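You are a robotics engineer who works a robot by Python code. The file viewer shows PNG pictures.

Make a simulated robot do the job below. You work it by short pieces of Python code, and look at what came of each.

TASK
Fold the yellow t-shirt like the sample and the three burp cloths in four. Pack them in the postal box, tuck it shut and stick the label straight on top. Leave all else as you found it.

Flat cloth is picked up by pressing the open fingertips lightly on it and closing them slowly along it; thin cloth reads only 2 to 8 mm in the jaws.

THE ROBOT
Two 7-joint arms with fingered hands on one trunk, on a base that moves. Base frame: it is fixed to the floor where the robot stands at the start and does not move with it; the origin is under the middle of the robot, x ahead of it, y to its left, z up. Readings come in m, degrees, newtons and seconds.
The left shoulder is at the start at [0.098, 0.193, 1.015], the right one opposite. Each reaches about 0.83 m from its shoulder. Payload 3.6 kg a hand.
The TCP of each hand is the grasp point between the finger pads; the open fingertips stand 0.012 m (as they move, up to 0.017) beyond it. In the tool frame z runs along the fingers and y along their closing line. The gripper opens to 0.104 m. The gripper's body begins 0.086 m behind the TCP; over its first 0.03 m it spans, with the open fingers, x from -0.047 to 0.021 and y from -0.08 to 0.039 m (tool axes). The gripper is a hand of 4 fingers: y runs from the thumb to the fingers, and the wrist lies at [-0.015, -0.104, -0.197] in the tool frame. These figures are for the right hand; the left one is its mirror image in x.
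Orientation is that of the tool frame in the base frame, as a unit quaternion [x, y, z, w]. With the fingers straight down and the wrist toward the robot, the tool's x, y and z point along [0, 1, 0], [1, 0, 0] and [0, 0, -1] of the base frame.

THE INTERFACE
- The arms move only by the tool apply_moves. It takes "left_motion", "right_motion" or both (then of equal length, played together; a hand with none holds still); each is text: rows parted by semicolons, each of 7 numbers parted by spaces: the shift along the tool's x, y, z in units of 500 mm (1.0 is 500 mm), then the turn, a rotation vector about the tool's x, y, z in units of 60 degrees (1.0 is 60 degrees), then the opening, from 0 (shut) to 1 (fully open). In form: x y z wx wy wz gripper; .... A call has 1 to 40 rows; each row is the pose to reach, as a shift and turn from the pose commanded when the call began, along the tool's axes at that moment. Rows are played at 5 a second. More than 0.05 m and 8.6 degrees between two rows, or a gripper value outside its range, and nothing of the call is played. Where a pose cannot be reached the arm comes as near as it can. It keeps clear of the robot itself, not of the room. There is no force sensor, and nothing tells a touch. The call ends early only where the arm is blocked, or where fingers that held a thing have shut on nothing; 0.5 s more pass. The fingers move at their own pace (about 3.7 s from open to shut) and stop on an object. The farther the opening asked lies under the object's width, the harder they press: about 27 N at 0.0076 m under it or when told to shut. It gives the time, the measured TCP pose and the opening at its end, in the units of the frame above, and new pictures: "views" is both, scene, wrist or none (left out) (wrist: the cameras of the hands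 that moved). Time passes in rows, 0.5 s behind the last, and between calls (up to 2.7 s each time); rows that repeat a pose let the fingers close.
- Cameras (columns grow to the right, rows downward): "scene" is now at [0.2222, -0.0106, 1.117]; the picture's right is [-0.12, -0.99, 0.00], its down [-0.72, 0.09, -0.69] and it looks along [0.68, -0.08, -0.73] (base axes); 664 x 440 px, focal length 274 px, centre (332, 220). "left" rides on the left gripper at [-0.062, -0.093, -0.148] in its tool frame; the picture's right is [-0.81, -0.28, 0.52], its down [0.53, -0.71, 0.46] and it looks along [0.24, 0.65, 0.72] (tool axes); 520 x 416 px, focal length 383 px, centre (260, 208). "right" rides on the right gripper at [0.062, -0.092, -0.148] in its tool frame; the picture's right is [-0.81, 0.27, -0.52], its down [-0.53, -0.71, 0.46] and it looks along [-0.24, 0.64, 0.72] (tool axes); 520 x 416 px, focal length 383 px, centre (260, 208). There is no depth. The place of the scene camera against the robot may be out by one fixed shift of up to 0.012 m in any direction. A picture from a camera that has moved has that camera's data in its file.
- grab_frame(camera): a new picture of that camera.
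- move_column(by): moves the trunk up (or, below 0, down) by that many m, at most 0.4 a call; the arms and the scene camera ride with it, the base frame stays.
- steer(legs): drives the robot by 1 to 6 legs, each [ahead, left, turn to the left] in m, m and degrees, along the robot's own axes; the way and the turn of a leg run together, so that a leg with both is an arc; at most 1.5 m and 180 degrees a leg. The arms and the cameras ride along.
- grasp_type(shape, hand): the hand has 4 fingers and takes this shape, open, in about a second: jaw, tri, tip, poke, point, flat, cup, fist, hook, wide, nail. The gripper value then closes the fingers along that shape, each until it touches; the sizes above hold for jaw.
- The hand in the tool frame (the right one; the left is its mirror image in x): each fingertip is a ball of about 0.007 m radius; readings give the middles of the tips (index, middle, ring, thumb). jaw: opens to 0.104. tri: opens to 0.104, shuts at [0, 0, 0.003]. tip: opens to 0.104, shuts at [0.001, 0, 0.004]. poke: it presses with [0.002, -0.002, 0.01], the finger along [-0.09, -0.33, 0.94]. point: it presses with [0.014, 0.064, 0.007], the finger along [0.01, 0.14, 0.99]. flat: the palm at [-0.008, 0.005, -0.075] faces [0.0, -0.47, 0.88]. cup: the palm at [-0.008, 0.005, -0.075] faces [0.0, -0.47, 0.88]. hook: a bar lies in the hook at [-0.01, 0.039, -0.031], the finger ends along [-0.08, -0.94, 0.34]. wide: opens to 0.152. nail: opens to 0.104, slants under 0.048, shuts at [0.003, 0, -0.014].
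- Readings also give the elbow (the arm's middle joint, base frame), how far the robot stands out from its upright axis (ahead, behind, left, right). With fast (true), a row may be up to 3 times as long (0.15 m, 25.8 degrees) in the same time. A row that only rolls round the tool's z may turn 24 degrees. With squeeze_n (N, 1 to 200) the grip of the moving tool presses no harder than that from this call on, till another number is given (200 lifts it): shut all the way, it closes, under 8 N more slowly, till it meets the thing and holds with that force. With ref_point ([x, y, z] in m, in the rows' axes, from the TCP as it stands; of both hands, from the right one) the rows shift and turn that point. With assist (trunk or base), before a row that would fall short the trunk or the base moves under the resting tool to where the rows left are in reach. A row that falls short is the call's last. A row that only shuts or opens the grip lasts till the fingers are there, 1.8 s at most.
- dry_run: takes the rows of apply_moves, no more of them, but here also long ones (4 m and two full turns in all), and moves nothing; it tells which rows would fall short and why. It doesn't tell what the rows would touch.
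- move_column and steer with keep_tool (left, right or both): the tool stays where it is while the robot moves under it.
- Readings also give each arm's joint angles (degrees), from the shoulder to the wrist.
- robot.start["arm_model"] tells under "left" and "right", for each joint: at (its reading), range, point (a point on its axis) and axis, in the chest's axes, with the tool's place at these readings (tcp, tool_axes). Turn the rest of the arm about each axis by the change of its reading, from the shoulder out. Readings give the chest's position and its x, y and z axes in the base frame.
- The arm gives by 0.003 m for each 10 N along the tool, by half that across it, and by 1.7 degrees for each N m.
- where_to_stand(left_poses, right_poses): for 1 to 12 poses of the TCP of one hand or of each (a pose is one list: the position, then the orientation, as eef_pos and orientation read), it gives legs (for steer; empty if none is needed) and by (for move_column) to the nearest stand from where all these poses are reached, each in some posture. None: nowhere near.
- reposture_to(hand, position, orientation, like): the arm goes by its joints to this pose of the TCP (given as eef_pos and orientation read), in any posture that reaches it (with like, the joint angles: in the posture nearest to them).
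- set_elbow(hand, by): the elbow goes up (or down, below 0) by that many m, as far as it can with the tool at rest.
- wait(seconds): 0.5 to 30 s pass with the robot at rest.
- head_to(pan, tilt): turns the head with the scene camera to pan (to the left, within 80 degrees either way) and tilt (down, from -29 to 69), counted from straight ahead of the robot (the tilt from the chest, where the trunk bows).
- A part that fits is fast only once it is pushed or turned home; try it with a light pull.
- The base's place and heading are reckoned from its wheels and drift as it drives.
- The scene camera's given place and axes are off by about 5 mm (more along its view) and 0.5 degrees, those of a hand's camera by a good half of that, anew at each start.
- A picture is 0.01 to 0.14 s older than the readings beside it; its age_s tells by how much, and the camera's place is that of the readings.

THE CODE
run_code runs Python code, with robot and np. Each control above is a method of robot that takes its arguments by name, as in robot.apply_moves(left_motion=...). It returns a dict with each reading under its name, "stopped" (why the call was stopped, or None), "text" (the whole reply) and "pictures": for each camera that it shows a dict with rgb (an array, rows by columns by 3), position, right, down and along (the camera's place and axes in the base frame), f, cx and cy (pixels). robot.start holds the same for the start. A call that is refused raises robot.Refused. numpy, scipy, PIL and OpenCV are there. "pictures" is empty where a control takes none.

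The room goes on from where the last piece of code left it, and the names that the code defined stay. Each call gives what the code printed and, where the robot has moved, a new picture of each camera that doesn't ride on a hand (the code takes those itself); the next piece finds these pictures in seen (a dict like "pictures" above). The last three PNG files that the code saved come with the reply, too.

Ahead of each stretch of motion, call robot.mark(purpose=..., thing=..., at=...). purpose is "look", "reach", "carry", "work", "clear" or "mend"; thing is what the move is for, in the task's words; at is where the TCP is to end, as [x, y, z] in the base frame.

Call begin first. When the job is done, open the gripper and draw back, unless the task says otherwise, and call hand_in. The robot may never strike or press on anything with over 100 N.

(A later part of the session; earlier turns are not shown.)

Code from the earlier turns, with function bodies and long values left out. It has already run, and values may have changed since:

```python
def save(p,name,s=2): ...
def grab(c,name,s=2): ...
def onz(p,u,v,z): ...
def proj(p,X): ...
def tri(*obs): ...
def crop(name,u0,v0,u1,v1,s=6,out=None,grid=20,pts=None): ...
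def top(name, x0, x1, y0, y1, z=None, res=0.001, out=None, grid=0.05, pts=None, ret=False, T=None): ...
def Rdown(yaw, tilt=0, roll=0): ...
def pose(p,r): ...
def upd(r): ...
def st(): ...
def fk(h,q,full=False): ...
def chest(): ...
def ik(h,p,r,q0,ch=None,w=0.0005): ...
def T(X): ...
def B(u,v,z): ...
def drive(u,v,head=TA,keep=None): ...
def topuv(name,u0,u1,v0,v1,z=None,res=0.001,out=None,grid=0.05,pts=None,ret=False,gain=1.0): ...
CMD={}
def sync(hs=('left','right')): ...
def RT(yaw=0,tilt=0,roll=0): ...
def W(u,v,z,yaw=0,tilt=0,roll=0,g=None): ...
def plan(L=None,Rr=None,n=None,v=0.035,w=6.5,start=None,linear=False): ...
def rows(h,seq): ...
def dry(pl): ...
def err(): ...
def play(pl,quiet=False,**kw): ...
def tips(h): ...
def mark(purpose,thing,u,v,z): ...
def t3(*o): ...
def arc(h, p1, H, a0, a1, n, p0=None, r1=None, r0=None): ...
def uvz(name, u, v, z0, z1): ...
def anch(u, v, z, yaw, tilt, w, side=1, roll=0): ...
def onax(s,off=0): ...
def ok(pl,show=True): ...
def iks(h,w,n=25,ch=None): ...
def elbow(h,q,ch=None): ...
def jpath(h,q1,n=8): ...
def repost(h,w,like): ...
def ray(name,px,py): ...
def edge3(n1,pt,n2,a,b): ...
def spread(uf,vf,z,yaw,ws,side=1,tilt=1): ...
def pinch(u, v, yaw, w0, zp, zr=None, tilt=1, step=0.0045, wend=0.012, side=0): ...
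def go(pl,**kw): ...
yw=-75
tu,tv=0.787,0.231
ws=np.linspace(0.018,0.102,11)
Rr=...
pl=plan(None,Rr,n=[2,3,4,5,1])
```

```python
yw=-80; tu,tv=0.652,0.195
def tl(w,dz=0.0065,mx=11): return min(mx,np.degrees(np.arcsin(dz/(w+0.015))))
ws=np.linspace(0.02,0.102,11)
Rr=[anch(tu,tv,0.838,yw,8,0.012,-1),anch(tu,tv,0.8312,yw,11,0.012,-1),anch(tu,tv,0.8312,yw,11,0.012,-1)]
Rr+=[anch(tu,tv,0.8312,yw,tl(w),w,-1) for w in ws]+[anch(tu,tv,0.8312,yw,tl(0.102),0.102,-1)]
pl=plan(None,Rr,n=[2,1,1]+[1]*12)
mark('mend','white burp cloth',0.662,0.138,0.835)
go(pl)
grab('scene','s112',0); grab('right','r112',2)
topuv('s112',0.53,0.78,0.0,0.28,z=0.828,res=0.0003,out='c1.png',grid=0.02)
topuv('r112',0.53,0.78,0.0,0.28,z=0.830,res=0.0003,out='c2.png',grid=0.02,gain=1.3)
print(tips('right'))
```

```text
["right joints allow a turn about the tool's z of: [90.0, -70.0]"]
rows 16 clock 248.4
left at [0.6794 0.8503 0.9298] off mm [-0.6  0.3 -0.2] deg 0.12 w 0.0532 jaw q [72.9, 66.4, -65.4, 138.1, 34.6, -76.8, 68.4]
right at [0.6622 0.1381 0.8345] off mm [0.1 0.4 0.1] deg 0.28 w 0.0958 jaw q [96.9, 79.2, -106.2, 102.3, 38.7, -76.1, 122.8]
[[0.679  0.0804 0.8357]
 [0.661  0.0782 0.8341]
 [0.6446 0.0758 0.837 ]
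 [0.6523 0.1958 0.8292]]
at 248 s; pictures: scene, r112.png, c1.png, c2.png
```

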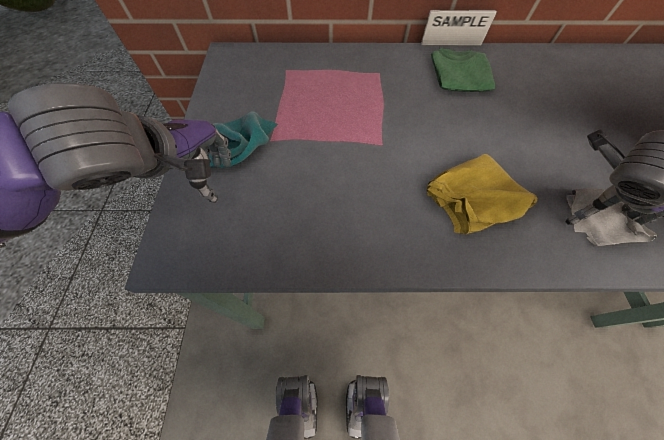

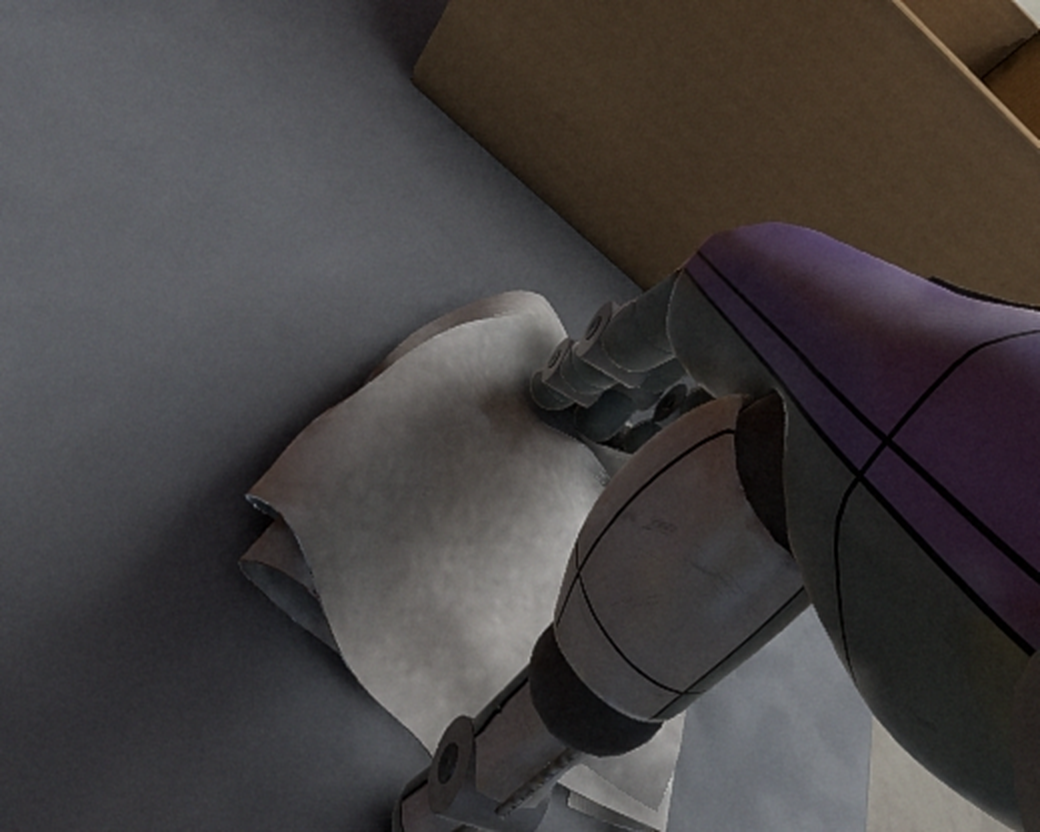

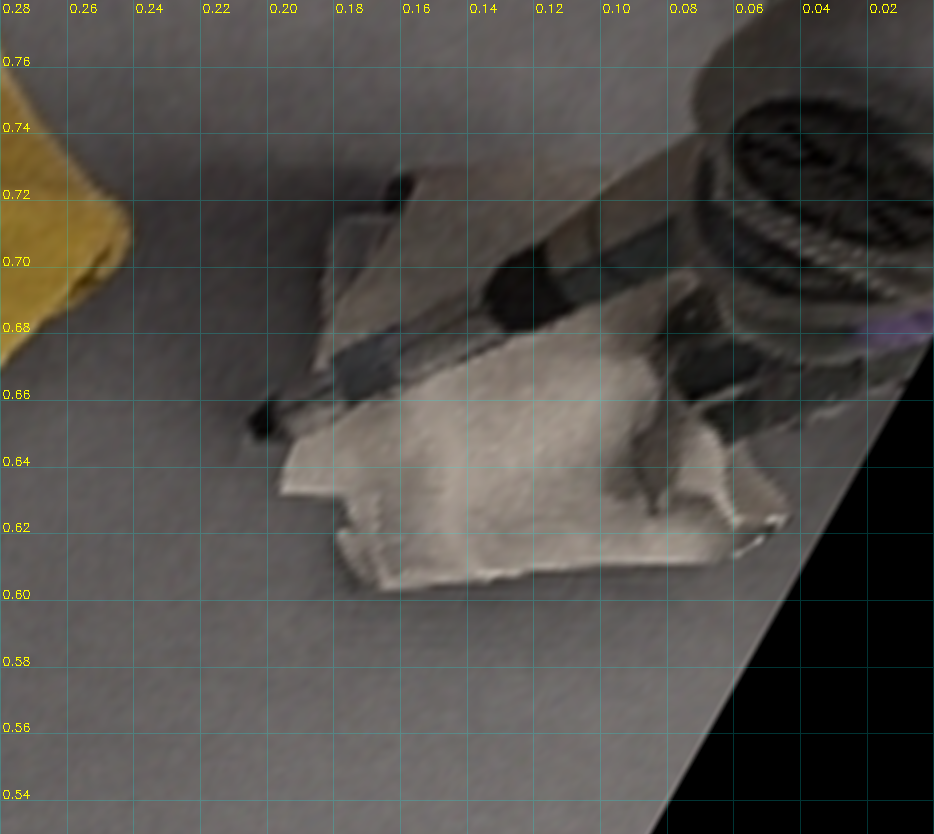

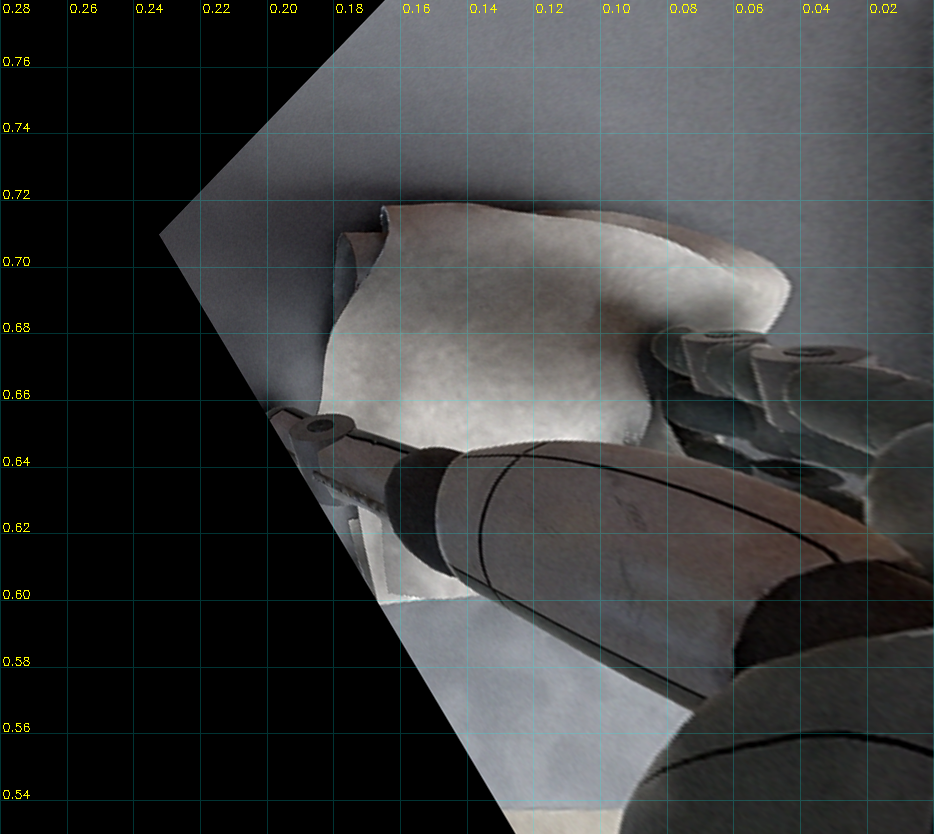

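```python
Rr=[W(0.662,0.136,0.86,-80,3,g=0.1),W(0.665,0.16,0.93,-55,1,g=0.07),W(0.68,0.21,0.97,-25,1,g=0.05)]
pl=plan(None,Rr,n=[2,4,4])
mark('clear','white burp cloth',0.68,0.21,0.97)
go(pl)
grab('scene','s113',0); grab('right','r113',2)
crop('s113',555,175,664,260,10,out='c1.png',grid=20)
topuv('r113',0.53,0.78,0.0,0.28,z=0.832,res=0.0003,out='c2.png',grid=0.02,gain=1.2)
```

```text
["right joints allow a turn about the tool's z of: [120.0, -200.0]"]
rows 10 clock 251.0
left at [0.6795 0.85   0.9298] off mm [-0.5  0.  -0.2] deg 0.12 w 0.0532 jaw q [72.9, 66.4, -65.4, 138.0, 34.6, -76.8, 68.4]
right at [0.6798 0.2102 0.9704] off mm [-0.2  0.2  0.4] deg 0.44 w 0.0488 jaw q [104.4, 97.6, -90.7, 121.3, 52.6, -58.2, 60.7]
at 251 s; pictures: scene, r113.png, c1.png, c2.png
```

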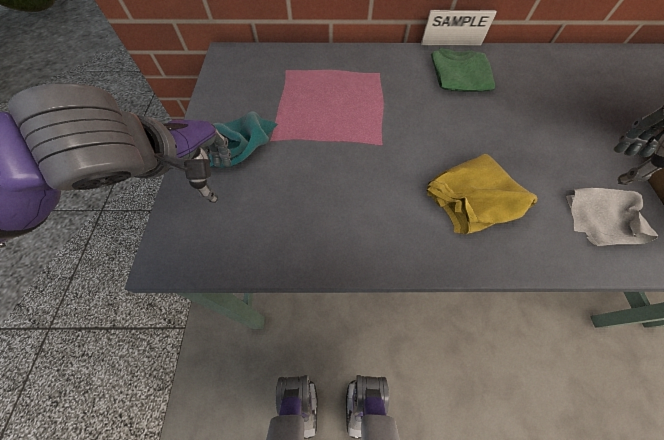

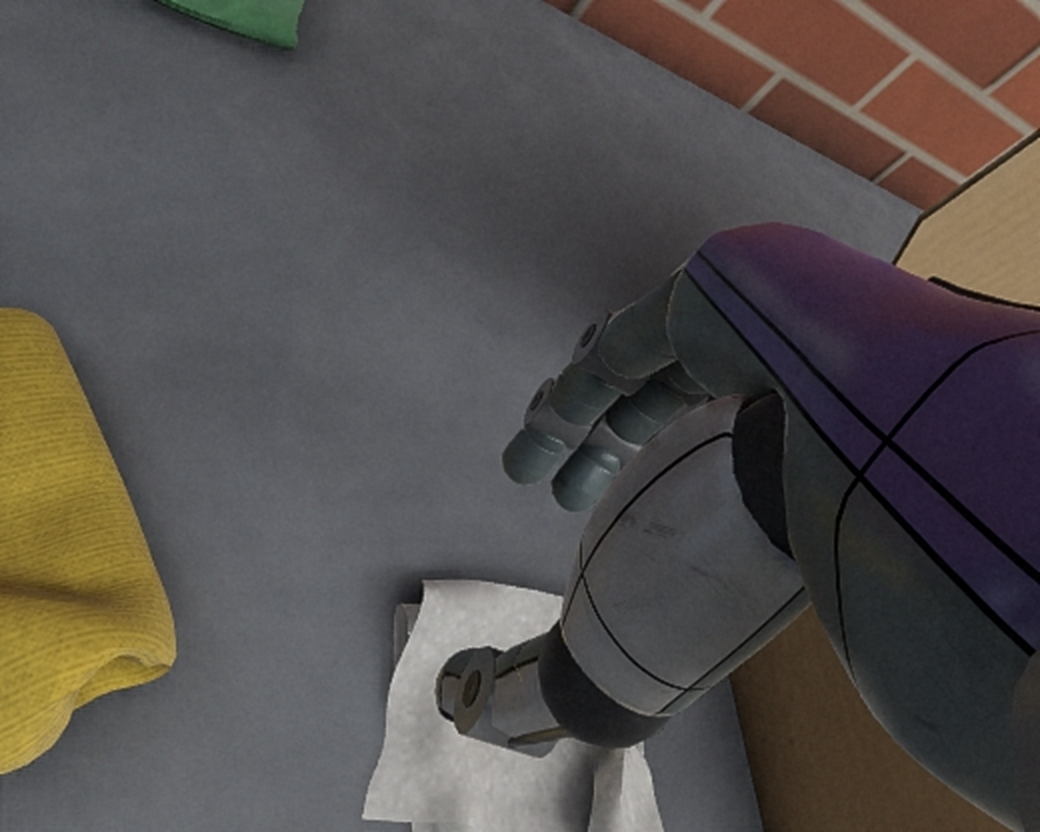

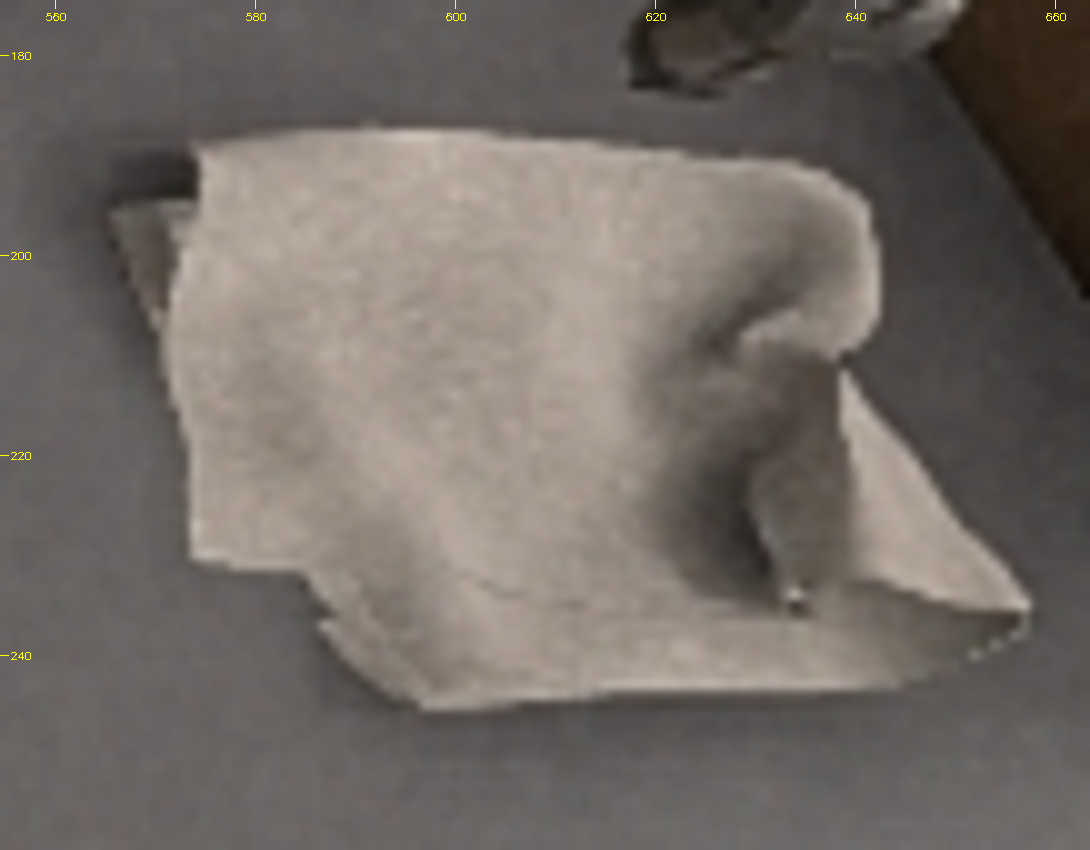

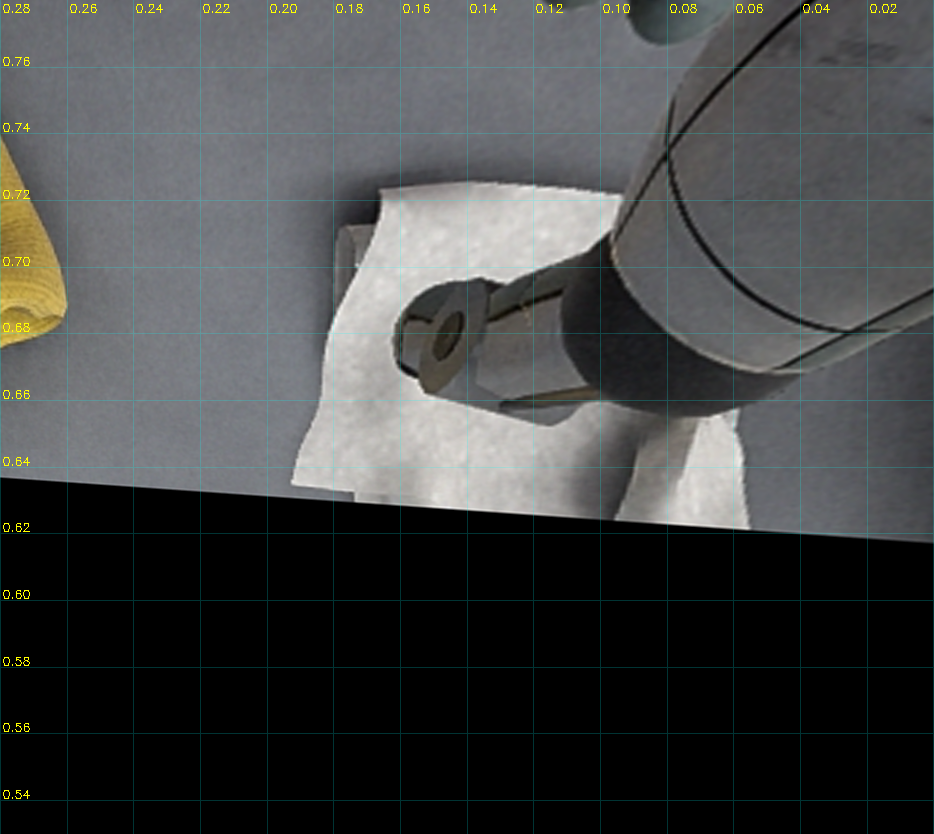

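```python
grab('left','l113',0)
topuv('s113',0.74,1.16,0.48,1.02,z=0.825,res=0.0005,out='c1.png',grid=0.05)
topuv('l113',0.74,1.16,0.48,1.02,z=0.825,res=0.0005,out='c2.png',grid=0.05)
crop('s113',180,100,290,180,10,out='c3.png',grid=10)
```

```text
at 251 s; pictures: c1.png, c2.png, c3.png
```

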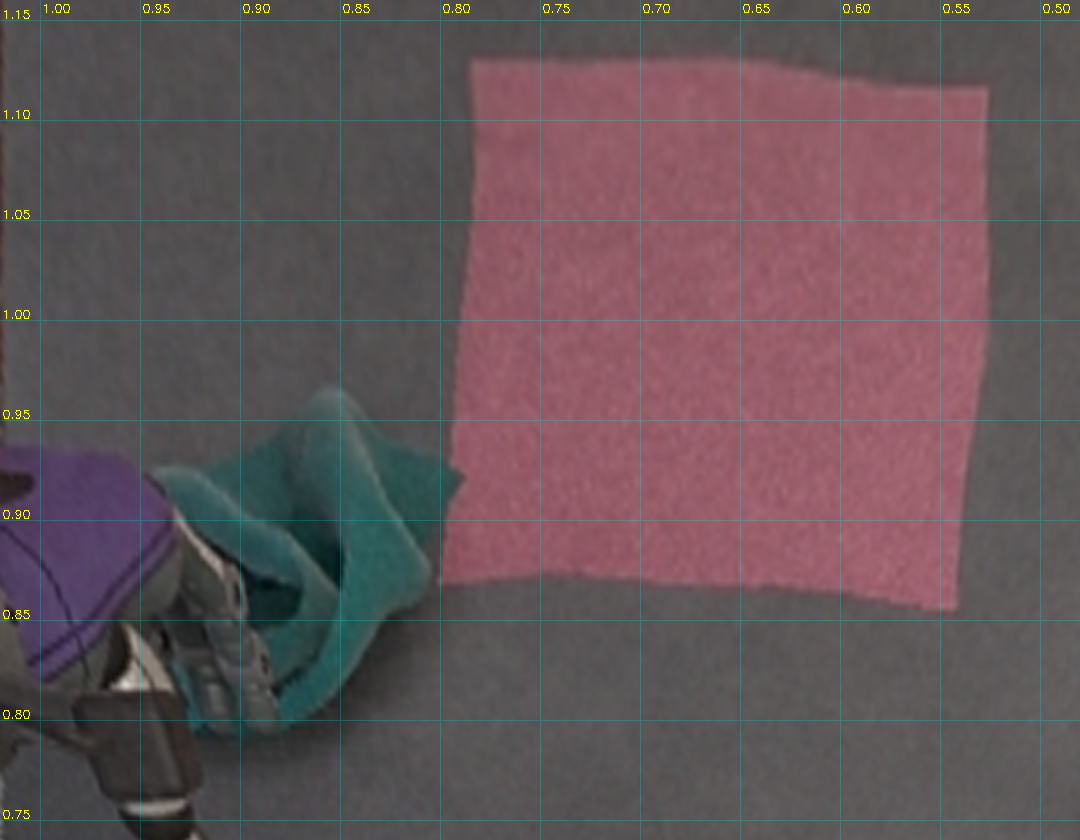

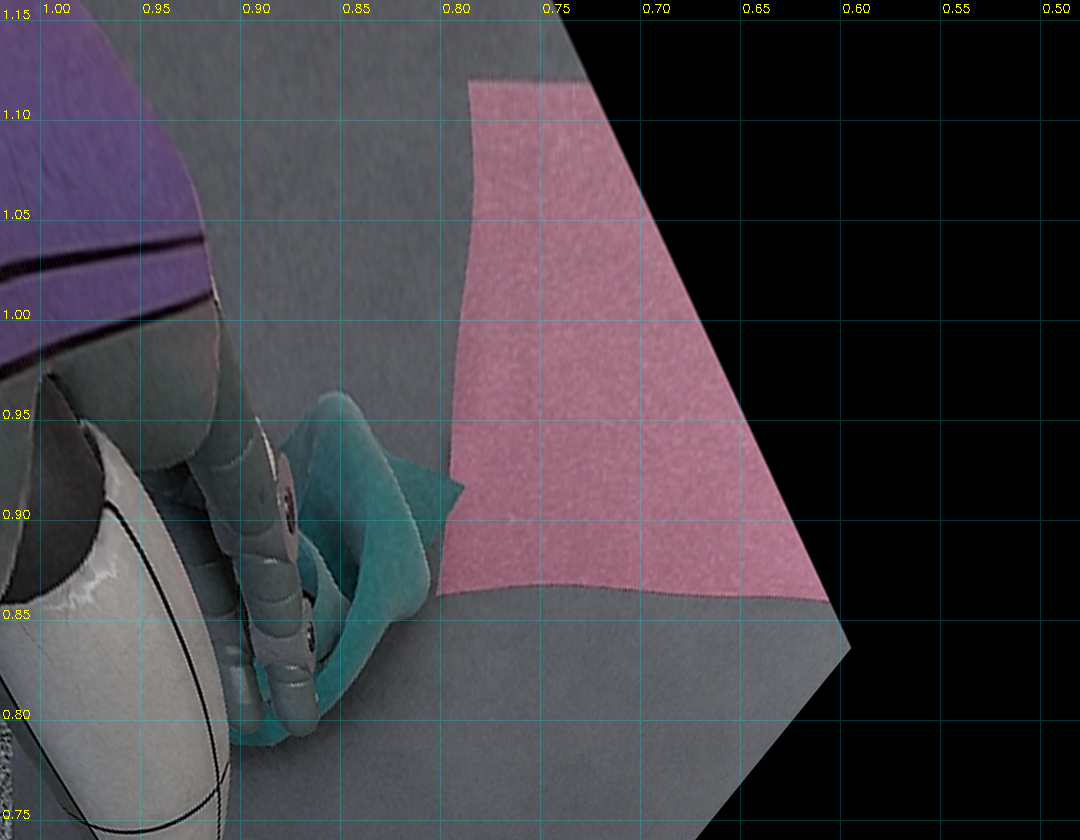

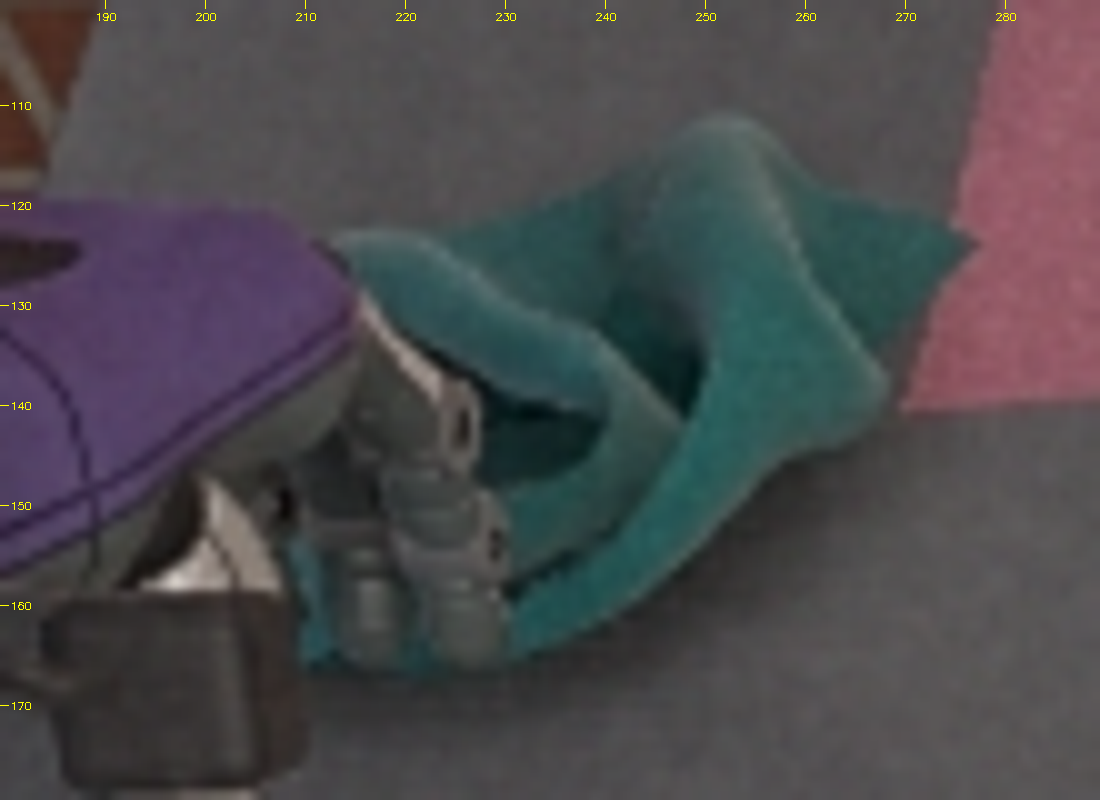

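```python
PL=(0.905,0.758); PR=(0.893,0.577); yw=-3
L=[W(0.72,0.83,0.945,yw,1,g=0.045),W(0.86,0.775,0.92,yw,1,g=0.045),W(*PL,0.85,yw,1,g=0.045),W(*PL,0.8298,yw,1,g=0.045)]
Rr=[W(0.75,0.38,0.97,-12,1,g=0.045),W(0.86,0.54,0.92,yw,1,g=0.045),W(*PR,0.85,yw,1,g=0.045),W(*PR,0.8298,yw,1,g=0.045)]
pl=plan(L,Rr,n=[5,6,4,3])
mark('reach','pink burp cloth',*PL,0.83)
go(pl)
grab('scene','s114',0); grab('left','l114',2); grab('right','r114',2)
print(tips('left'));print(tips('right'))
```

```text
["left joints allow a turn about the tool's z of: [70.0, -70.0]", "right joints allow a turn about the tool's z of: [70.0, -30.0]"]
rows 18 clock 255.0
left at [0.9045 0.7578 0.8324] off mm [-0.5 -0.2  2.6] deg 0.12 w 0.0457 jaw q [81.7, 24.5, -70.2, 71.7, 32.9, -58.1, 49.5]
right at [0.8925 0.5777 0.8326] off mm [-0.5  0.7  2.8] deg 0.21 w 0.0449 jaw q [97.2, 23.7, -98.1, 74.3, 40.2, -55.5, 74.3]
[[0.9327 0.75   0.8288]
 [0.9355 0.7682 0.8294]
 [0.9355 0.7841 0.8335]
 [0.874  0.759  0.8286]]
[[0.9226 0.5822 0.8289]
 [0.9213 0.5646 0.829 ]
 [0.9224 0.5488 0.8326]
 [0.8626 0.5795 0.8294]]
at 255 s; pictures: scene, l114.png, r114.png
```

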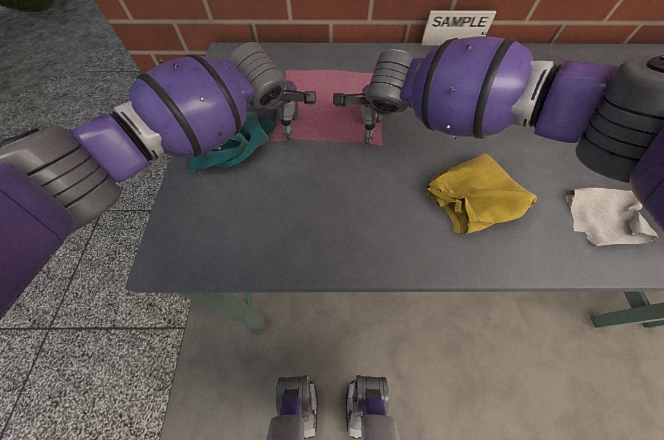

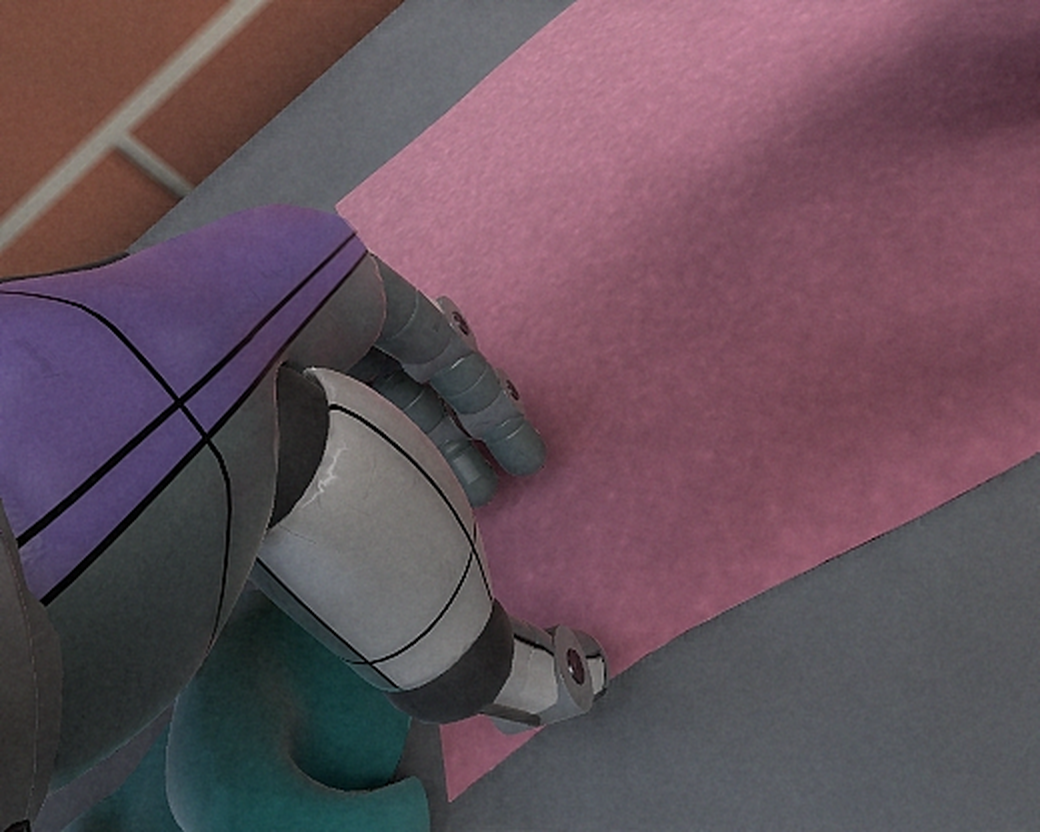

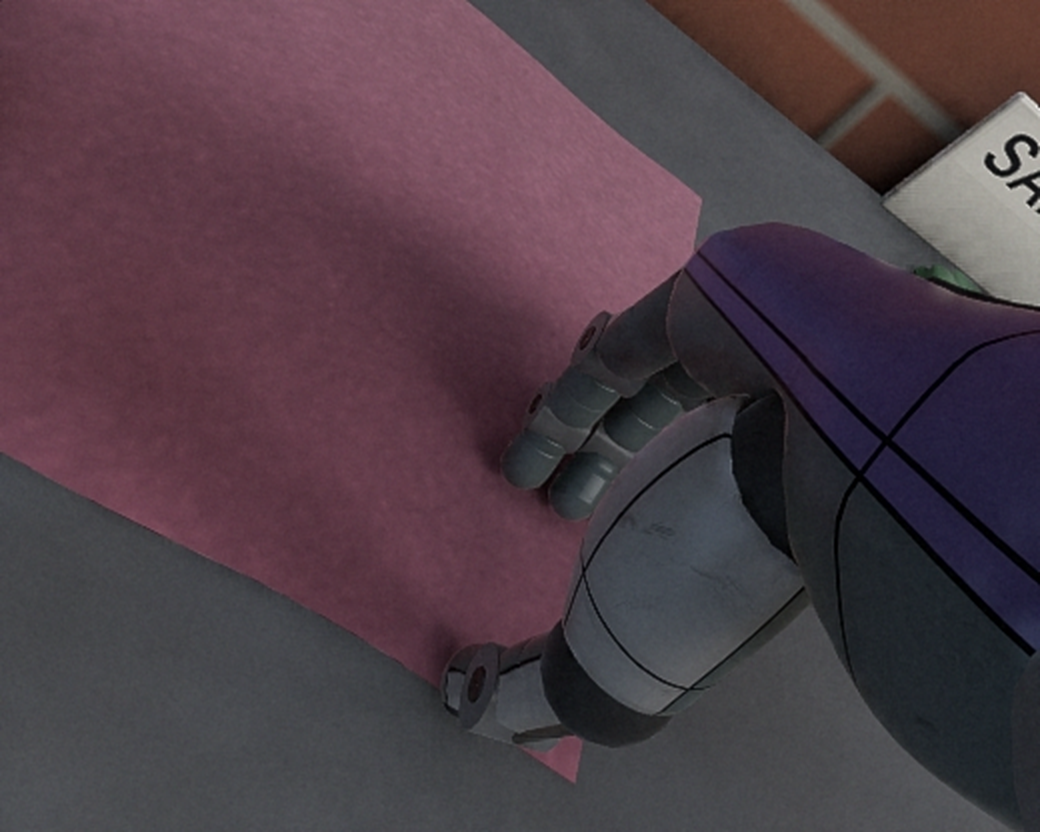

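```python
pcL=pinch(*PL,yw,0.045,0.8301,0.8325); pcR=pinch(*PR,yw,0.045,0.8301,0.8325)
L=pcL+[W(PL[0]-0.02,PL[1],0.875,yw,1,g=0)]; Rr=pcR+[W(PR[0]-0.02,PR[1],0.875,yw,1,g=0)]
pl=plan(L,Rr,n=[1]*len(pcL)+[3])
mark('reach','pink burp cloth',PL[0]-0.02,PL[1],0.875)
go(pl,squeeze_n=13)
grab('scene','s115',0); grab('left','l115',2); grab('right','r115',2)
```

```text
STOPPED stopped in row 2 (left hand): the held thing left the tool; the commanded pose is now the measured one
clock: 256.7
left_eef_pos: [0.8012, 0.8666, 0.8328]
left_orientation: [0.68, 0.733, 0.005, 0.005]
left_width: 0.0375
left_shape: jaw
left_fingertips: [[-0.0055, 0.0248, 0.0033], [0.011, 0.0248, 0.0032], [0.0279, 0.025, -0.0002], [0.0001, -0.0266, 0.0032]]
left_joint angles: [81.8, 24.6, -70.1, 72.0, 33.0, -58.4, 49.5]
left_elbow: [0.447, 1.022, 1.064]
right_eef_pos: [0.8127, 0.6864, 0.8328]
right_orientation: [0.681, 0.733, 0.004, 0.006]
right_width: 0.0379
right_shape: jaw
right_fingertips: [[0.0059, 0.0252, 0.0038], [-0.0118, 0.0249, 0.0038], [-0.0268, 0.0247, 0.0003], [-0.0002, -0.0279, 0.0
rows 13 clock 256.7
left at [0.9048 0.7578 0.8328] off mm [0. 0. 0.] deg 0.0 w 0.0375 jaw q [81.8, 24.6, -70.1, 72.0, 33.0, -58.4, 49.5]
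right at [0.8933 0.5776 0.8328] off mm [0. 0. 0.] deg 0.0 w 0.0379 jaw q [97.3, 23.7, -98.0, 74.4, 40.2, -55.8, 74.2]
at 257 s; pictures: scene, l115.png, r115.png
```

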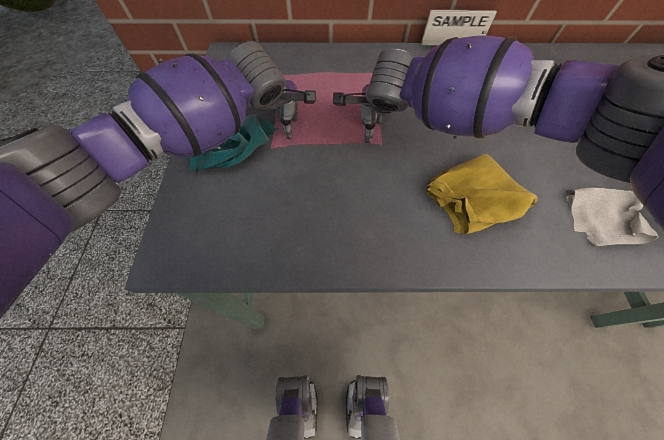

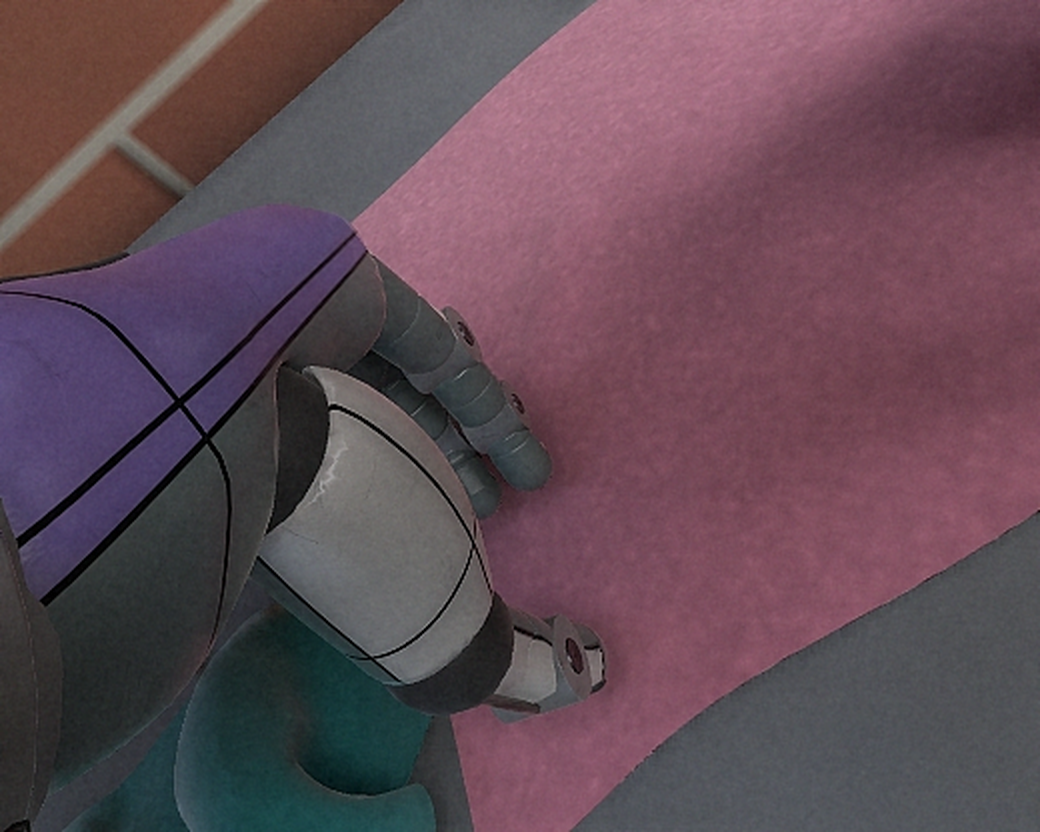

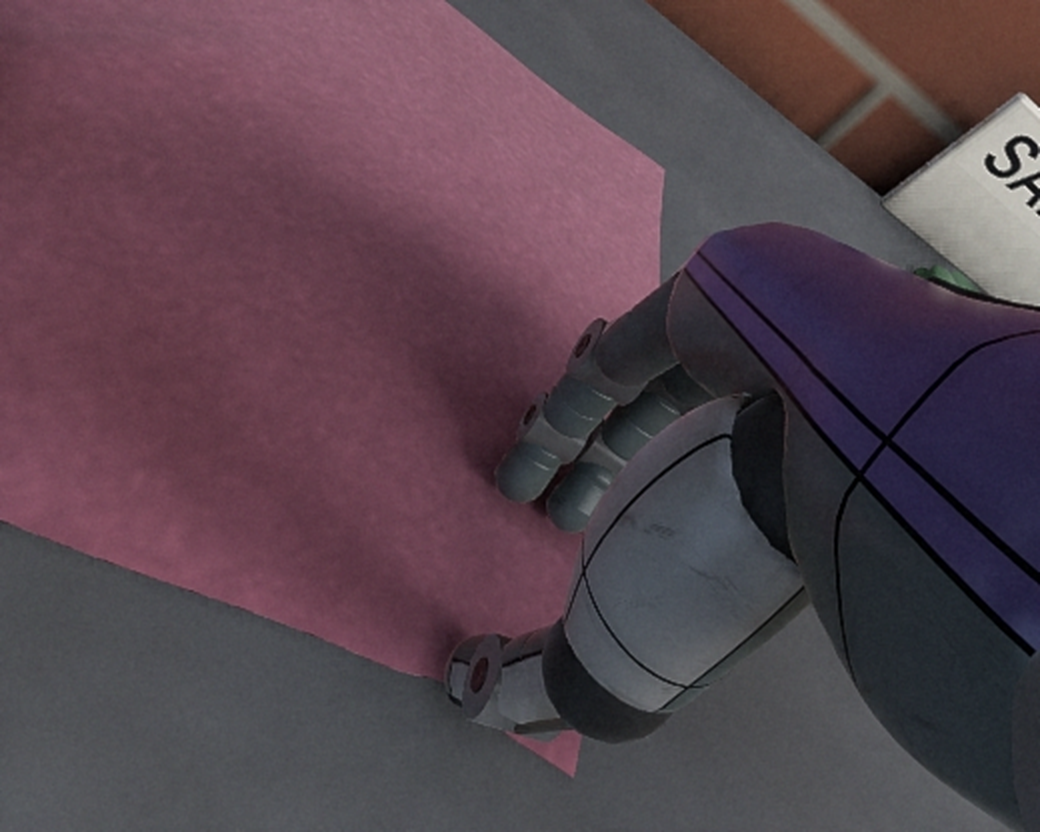

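```python
topuv('l115',0.80,1.0,0.5,0.85,z=0.824,res=0.0004,out='c1.png',grid=0.02)
topuv('r115',0.80,1.0,0.5,0.85,z=0.824,res=0.0004,out='c2.png',grid=0.02)
topuv('s115',0.80,1.16,0.5,0.85,z=0.825,res=0.0005,out='c3.png',grid=0.02)
print(tips('left'));print(tips('right')); print(CMD['left'][2],CMD['right'][2])
```

```text
[[0.9293 0.751  0.8299]
 [0.9302 0.7675 0.8299]
 [0.9312 0.7843 0.8333]
 [0.8783 0.7593 0.8292]]
[[0.9189 0.5821 0.8293]
 [0.9176 0.5644 0.8294]
 [0.9166 0.5495 0.8329]
 [0.8655 0.5789 0.8291]]
0.0 0.0
at 257 s; pictures: c1.png, c2.png, c3.png
```

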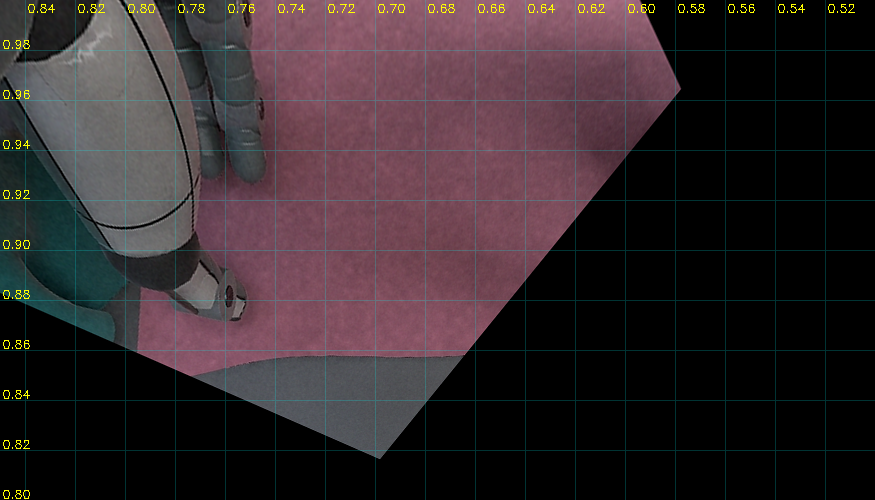

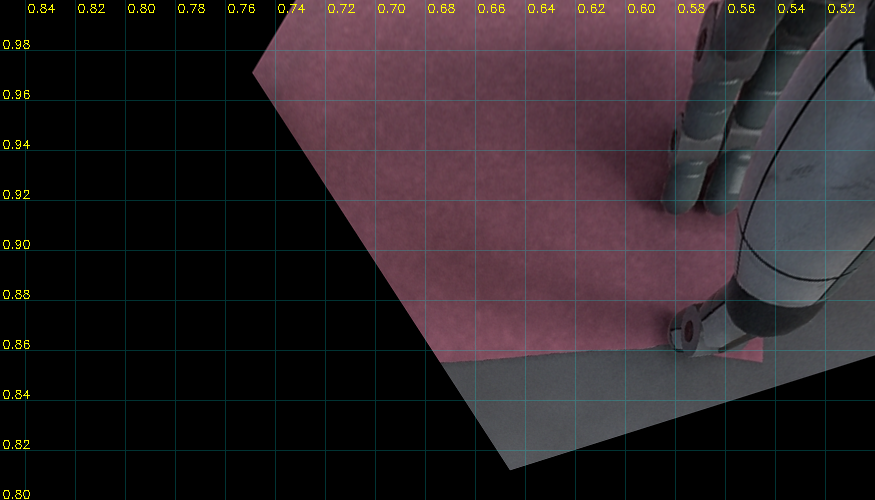

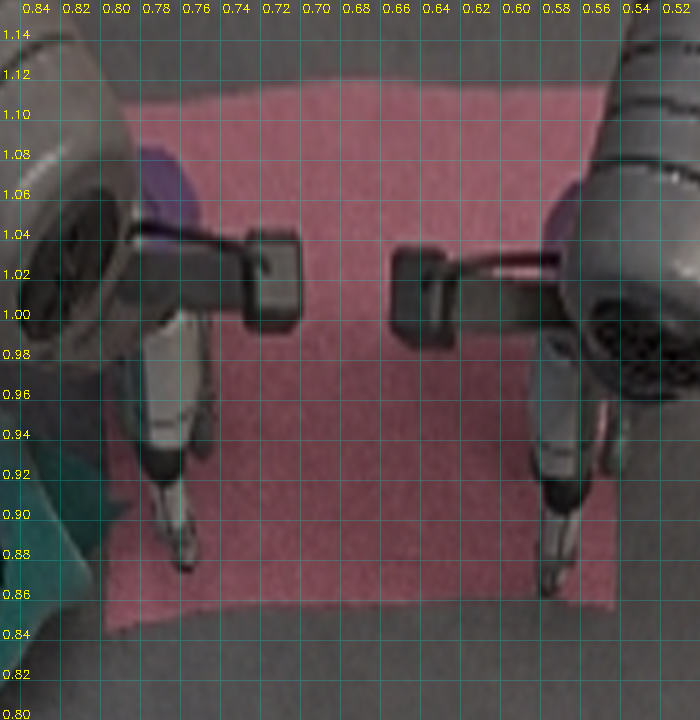

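```python
CMD['left'][2]=0.0375/0.104; CMD['right'][2]=0.038/0.104
print(W(0.9,0.7,0.83,g=0.052)[2])
```

```text
0.5
at 257 s; pictures: none, as the robot has not moved
```

```python
PL=(0.894,0.759); PR=(0.900,0.580); yw=0
pcL=pinch(*PL,yw,0.048,0.8303,0.8325); pcR=pinch(*PR,yw,0.048,0.8303,0.8325)
L=[W(0.903,0.758,0.837,-2,1,g=0.041),W(*PL,0.837,yw,1,g=0.048),W(*PL,0.8303,yw,1,g=0.048),W(*PL,0.8303,yw,1,g=0.048)]+pcL+[W(PL[0]-0.02,PL[1],0.875,yw,1,g=0)]
Rr=[W(0.894,0.578,0.837,-2,1,g=0.041),W(*PR,0.837,yw,1,g=0.048),W(*PR,0.8303,yw,1,g=0.048),W(*PR,0.8303,yw,1,g=0.048)]+pcR+[W(PR[0]-0.02,PR[1],0.875,yw,1,g=0)]
pl=plan(L,Rr,n=[1,2,1,1]+[1]*len(pcL)+[3])
mark('reach','pink burp cloth',PL[0]-0.02,PL[1],0.875)
go(pl,squeeze_n=13)
grab('scene','s116',0); grab('left','l116',2); grab('right','r116',2)
```

```text
["left joints allow a turn about the tool's z of: [100.0, -80.0]", "right joints allow a turn about the tool's z of: [80.0, -40.0]"]
rows 19 clock 263.1
left at [0.8742 0.7594 0.8739] off mm [ 0.2  0.4 -1.1] deg 0.4 w 0.0095 jaw q [81.5, 29.6, -67.8, 86.9, 30.7, -69.7, 56.4]
right at [0.88   0.5797 0.8745] off mm [-0.  -0.3 -0.5] deg 0.24 w 0.0073 jaw q [101.4, 28.0, -97.4, 83.8, 42.6, -59.1, 72.9]
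at 264 s; pictures: scene, l116.png, r116.png
```

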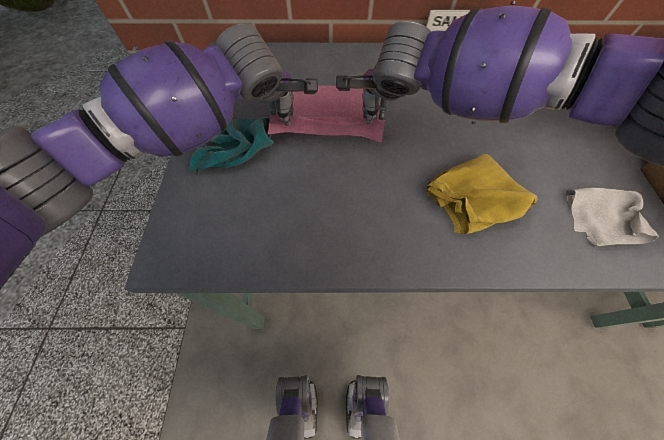

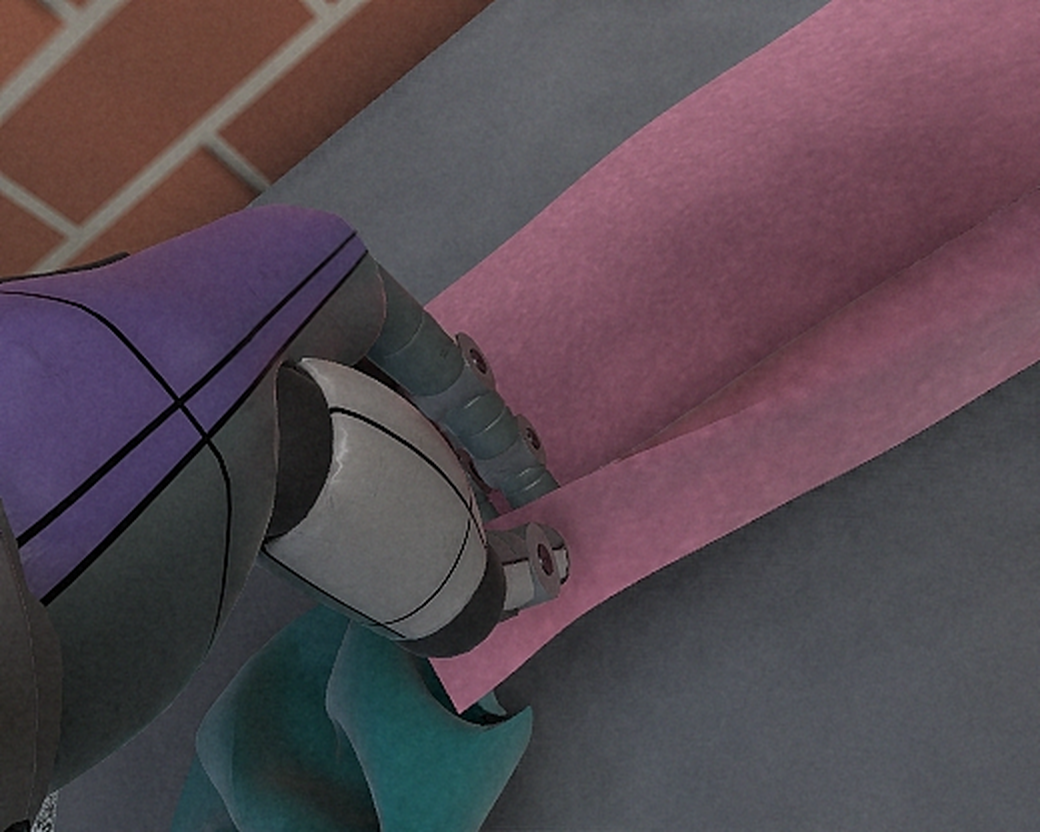

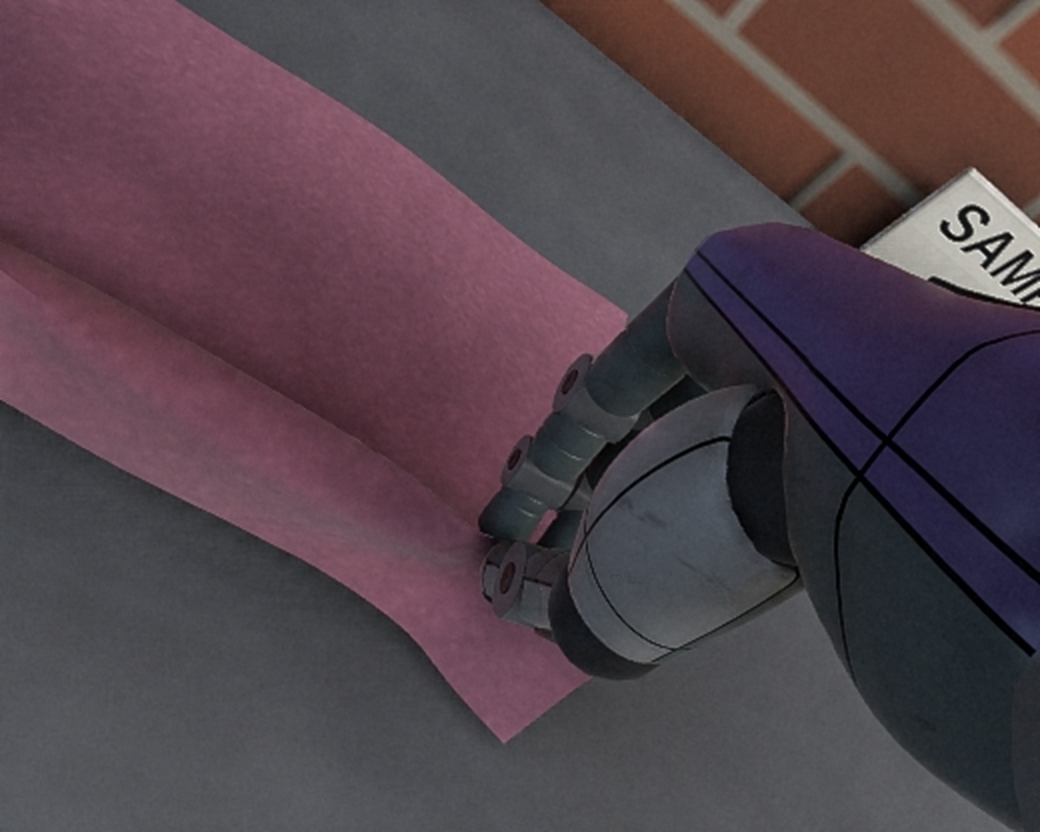

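```python
def both(path,vl,vr,dul=0,dur=0,yaw=0,g=0):
    return [W(p[0]+dul,vl+p[1],p[2],yaw,p[3] if len(p)>3 else 0,g=g) for p in path],[W(p[0]+dur,vr+p[1],p[2],yaw,p[3] if len(p)>3 else 0,g=g) for p in path]
path=[(0.83,-0.01,0.94),(0.755,-0.025,1.02),(0.705,-0.03,1.062),(0.70,-0.03,1.062),(0.725,-0.03,1.028),(0.785,-0.03,0.972),(0.845,-0.03,0.918)]
L,Rr=both(path,0.759,0.58)
pl=plan(L,Rr,n=[3,4,4,2,3,4,4])
mark('work','pink burp cloth',0.845,0.729,0.918)
go(pl)
grab('scene','s117',2); grab('left','l117',2); grab('right','r117',2)
```

```text
["left joints allow a turn about the tool's z of: [120.0, -110.0]", "right joints allow a turn about the tool's z of: [110.0, -120.0]"]
rows 24 clock 269.5
left at [0.8453 0.7292 0.9175] off mm [ 0.3  0.2 -0.5] deg 0.27 w 0.0092 jaw q [93.4, 30.9, -79.7, 95.4, 38.6, -75.0, 67.3]
right at [0.8449 0.5502 0.9173] off mm [-0.1  0.2 -0.7] deg 0.23 w 0.0073 jaw q [104.6, 37.4, -95.0, 97.6, 45.4, -65.3, 72.4]
at 270 s; pictures: scene, s117.png, l117.png, r117.png
```

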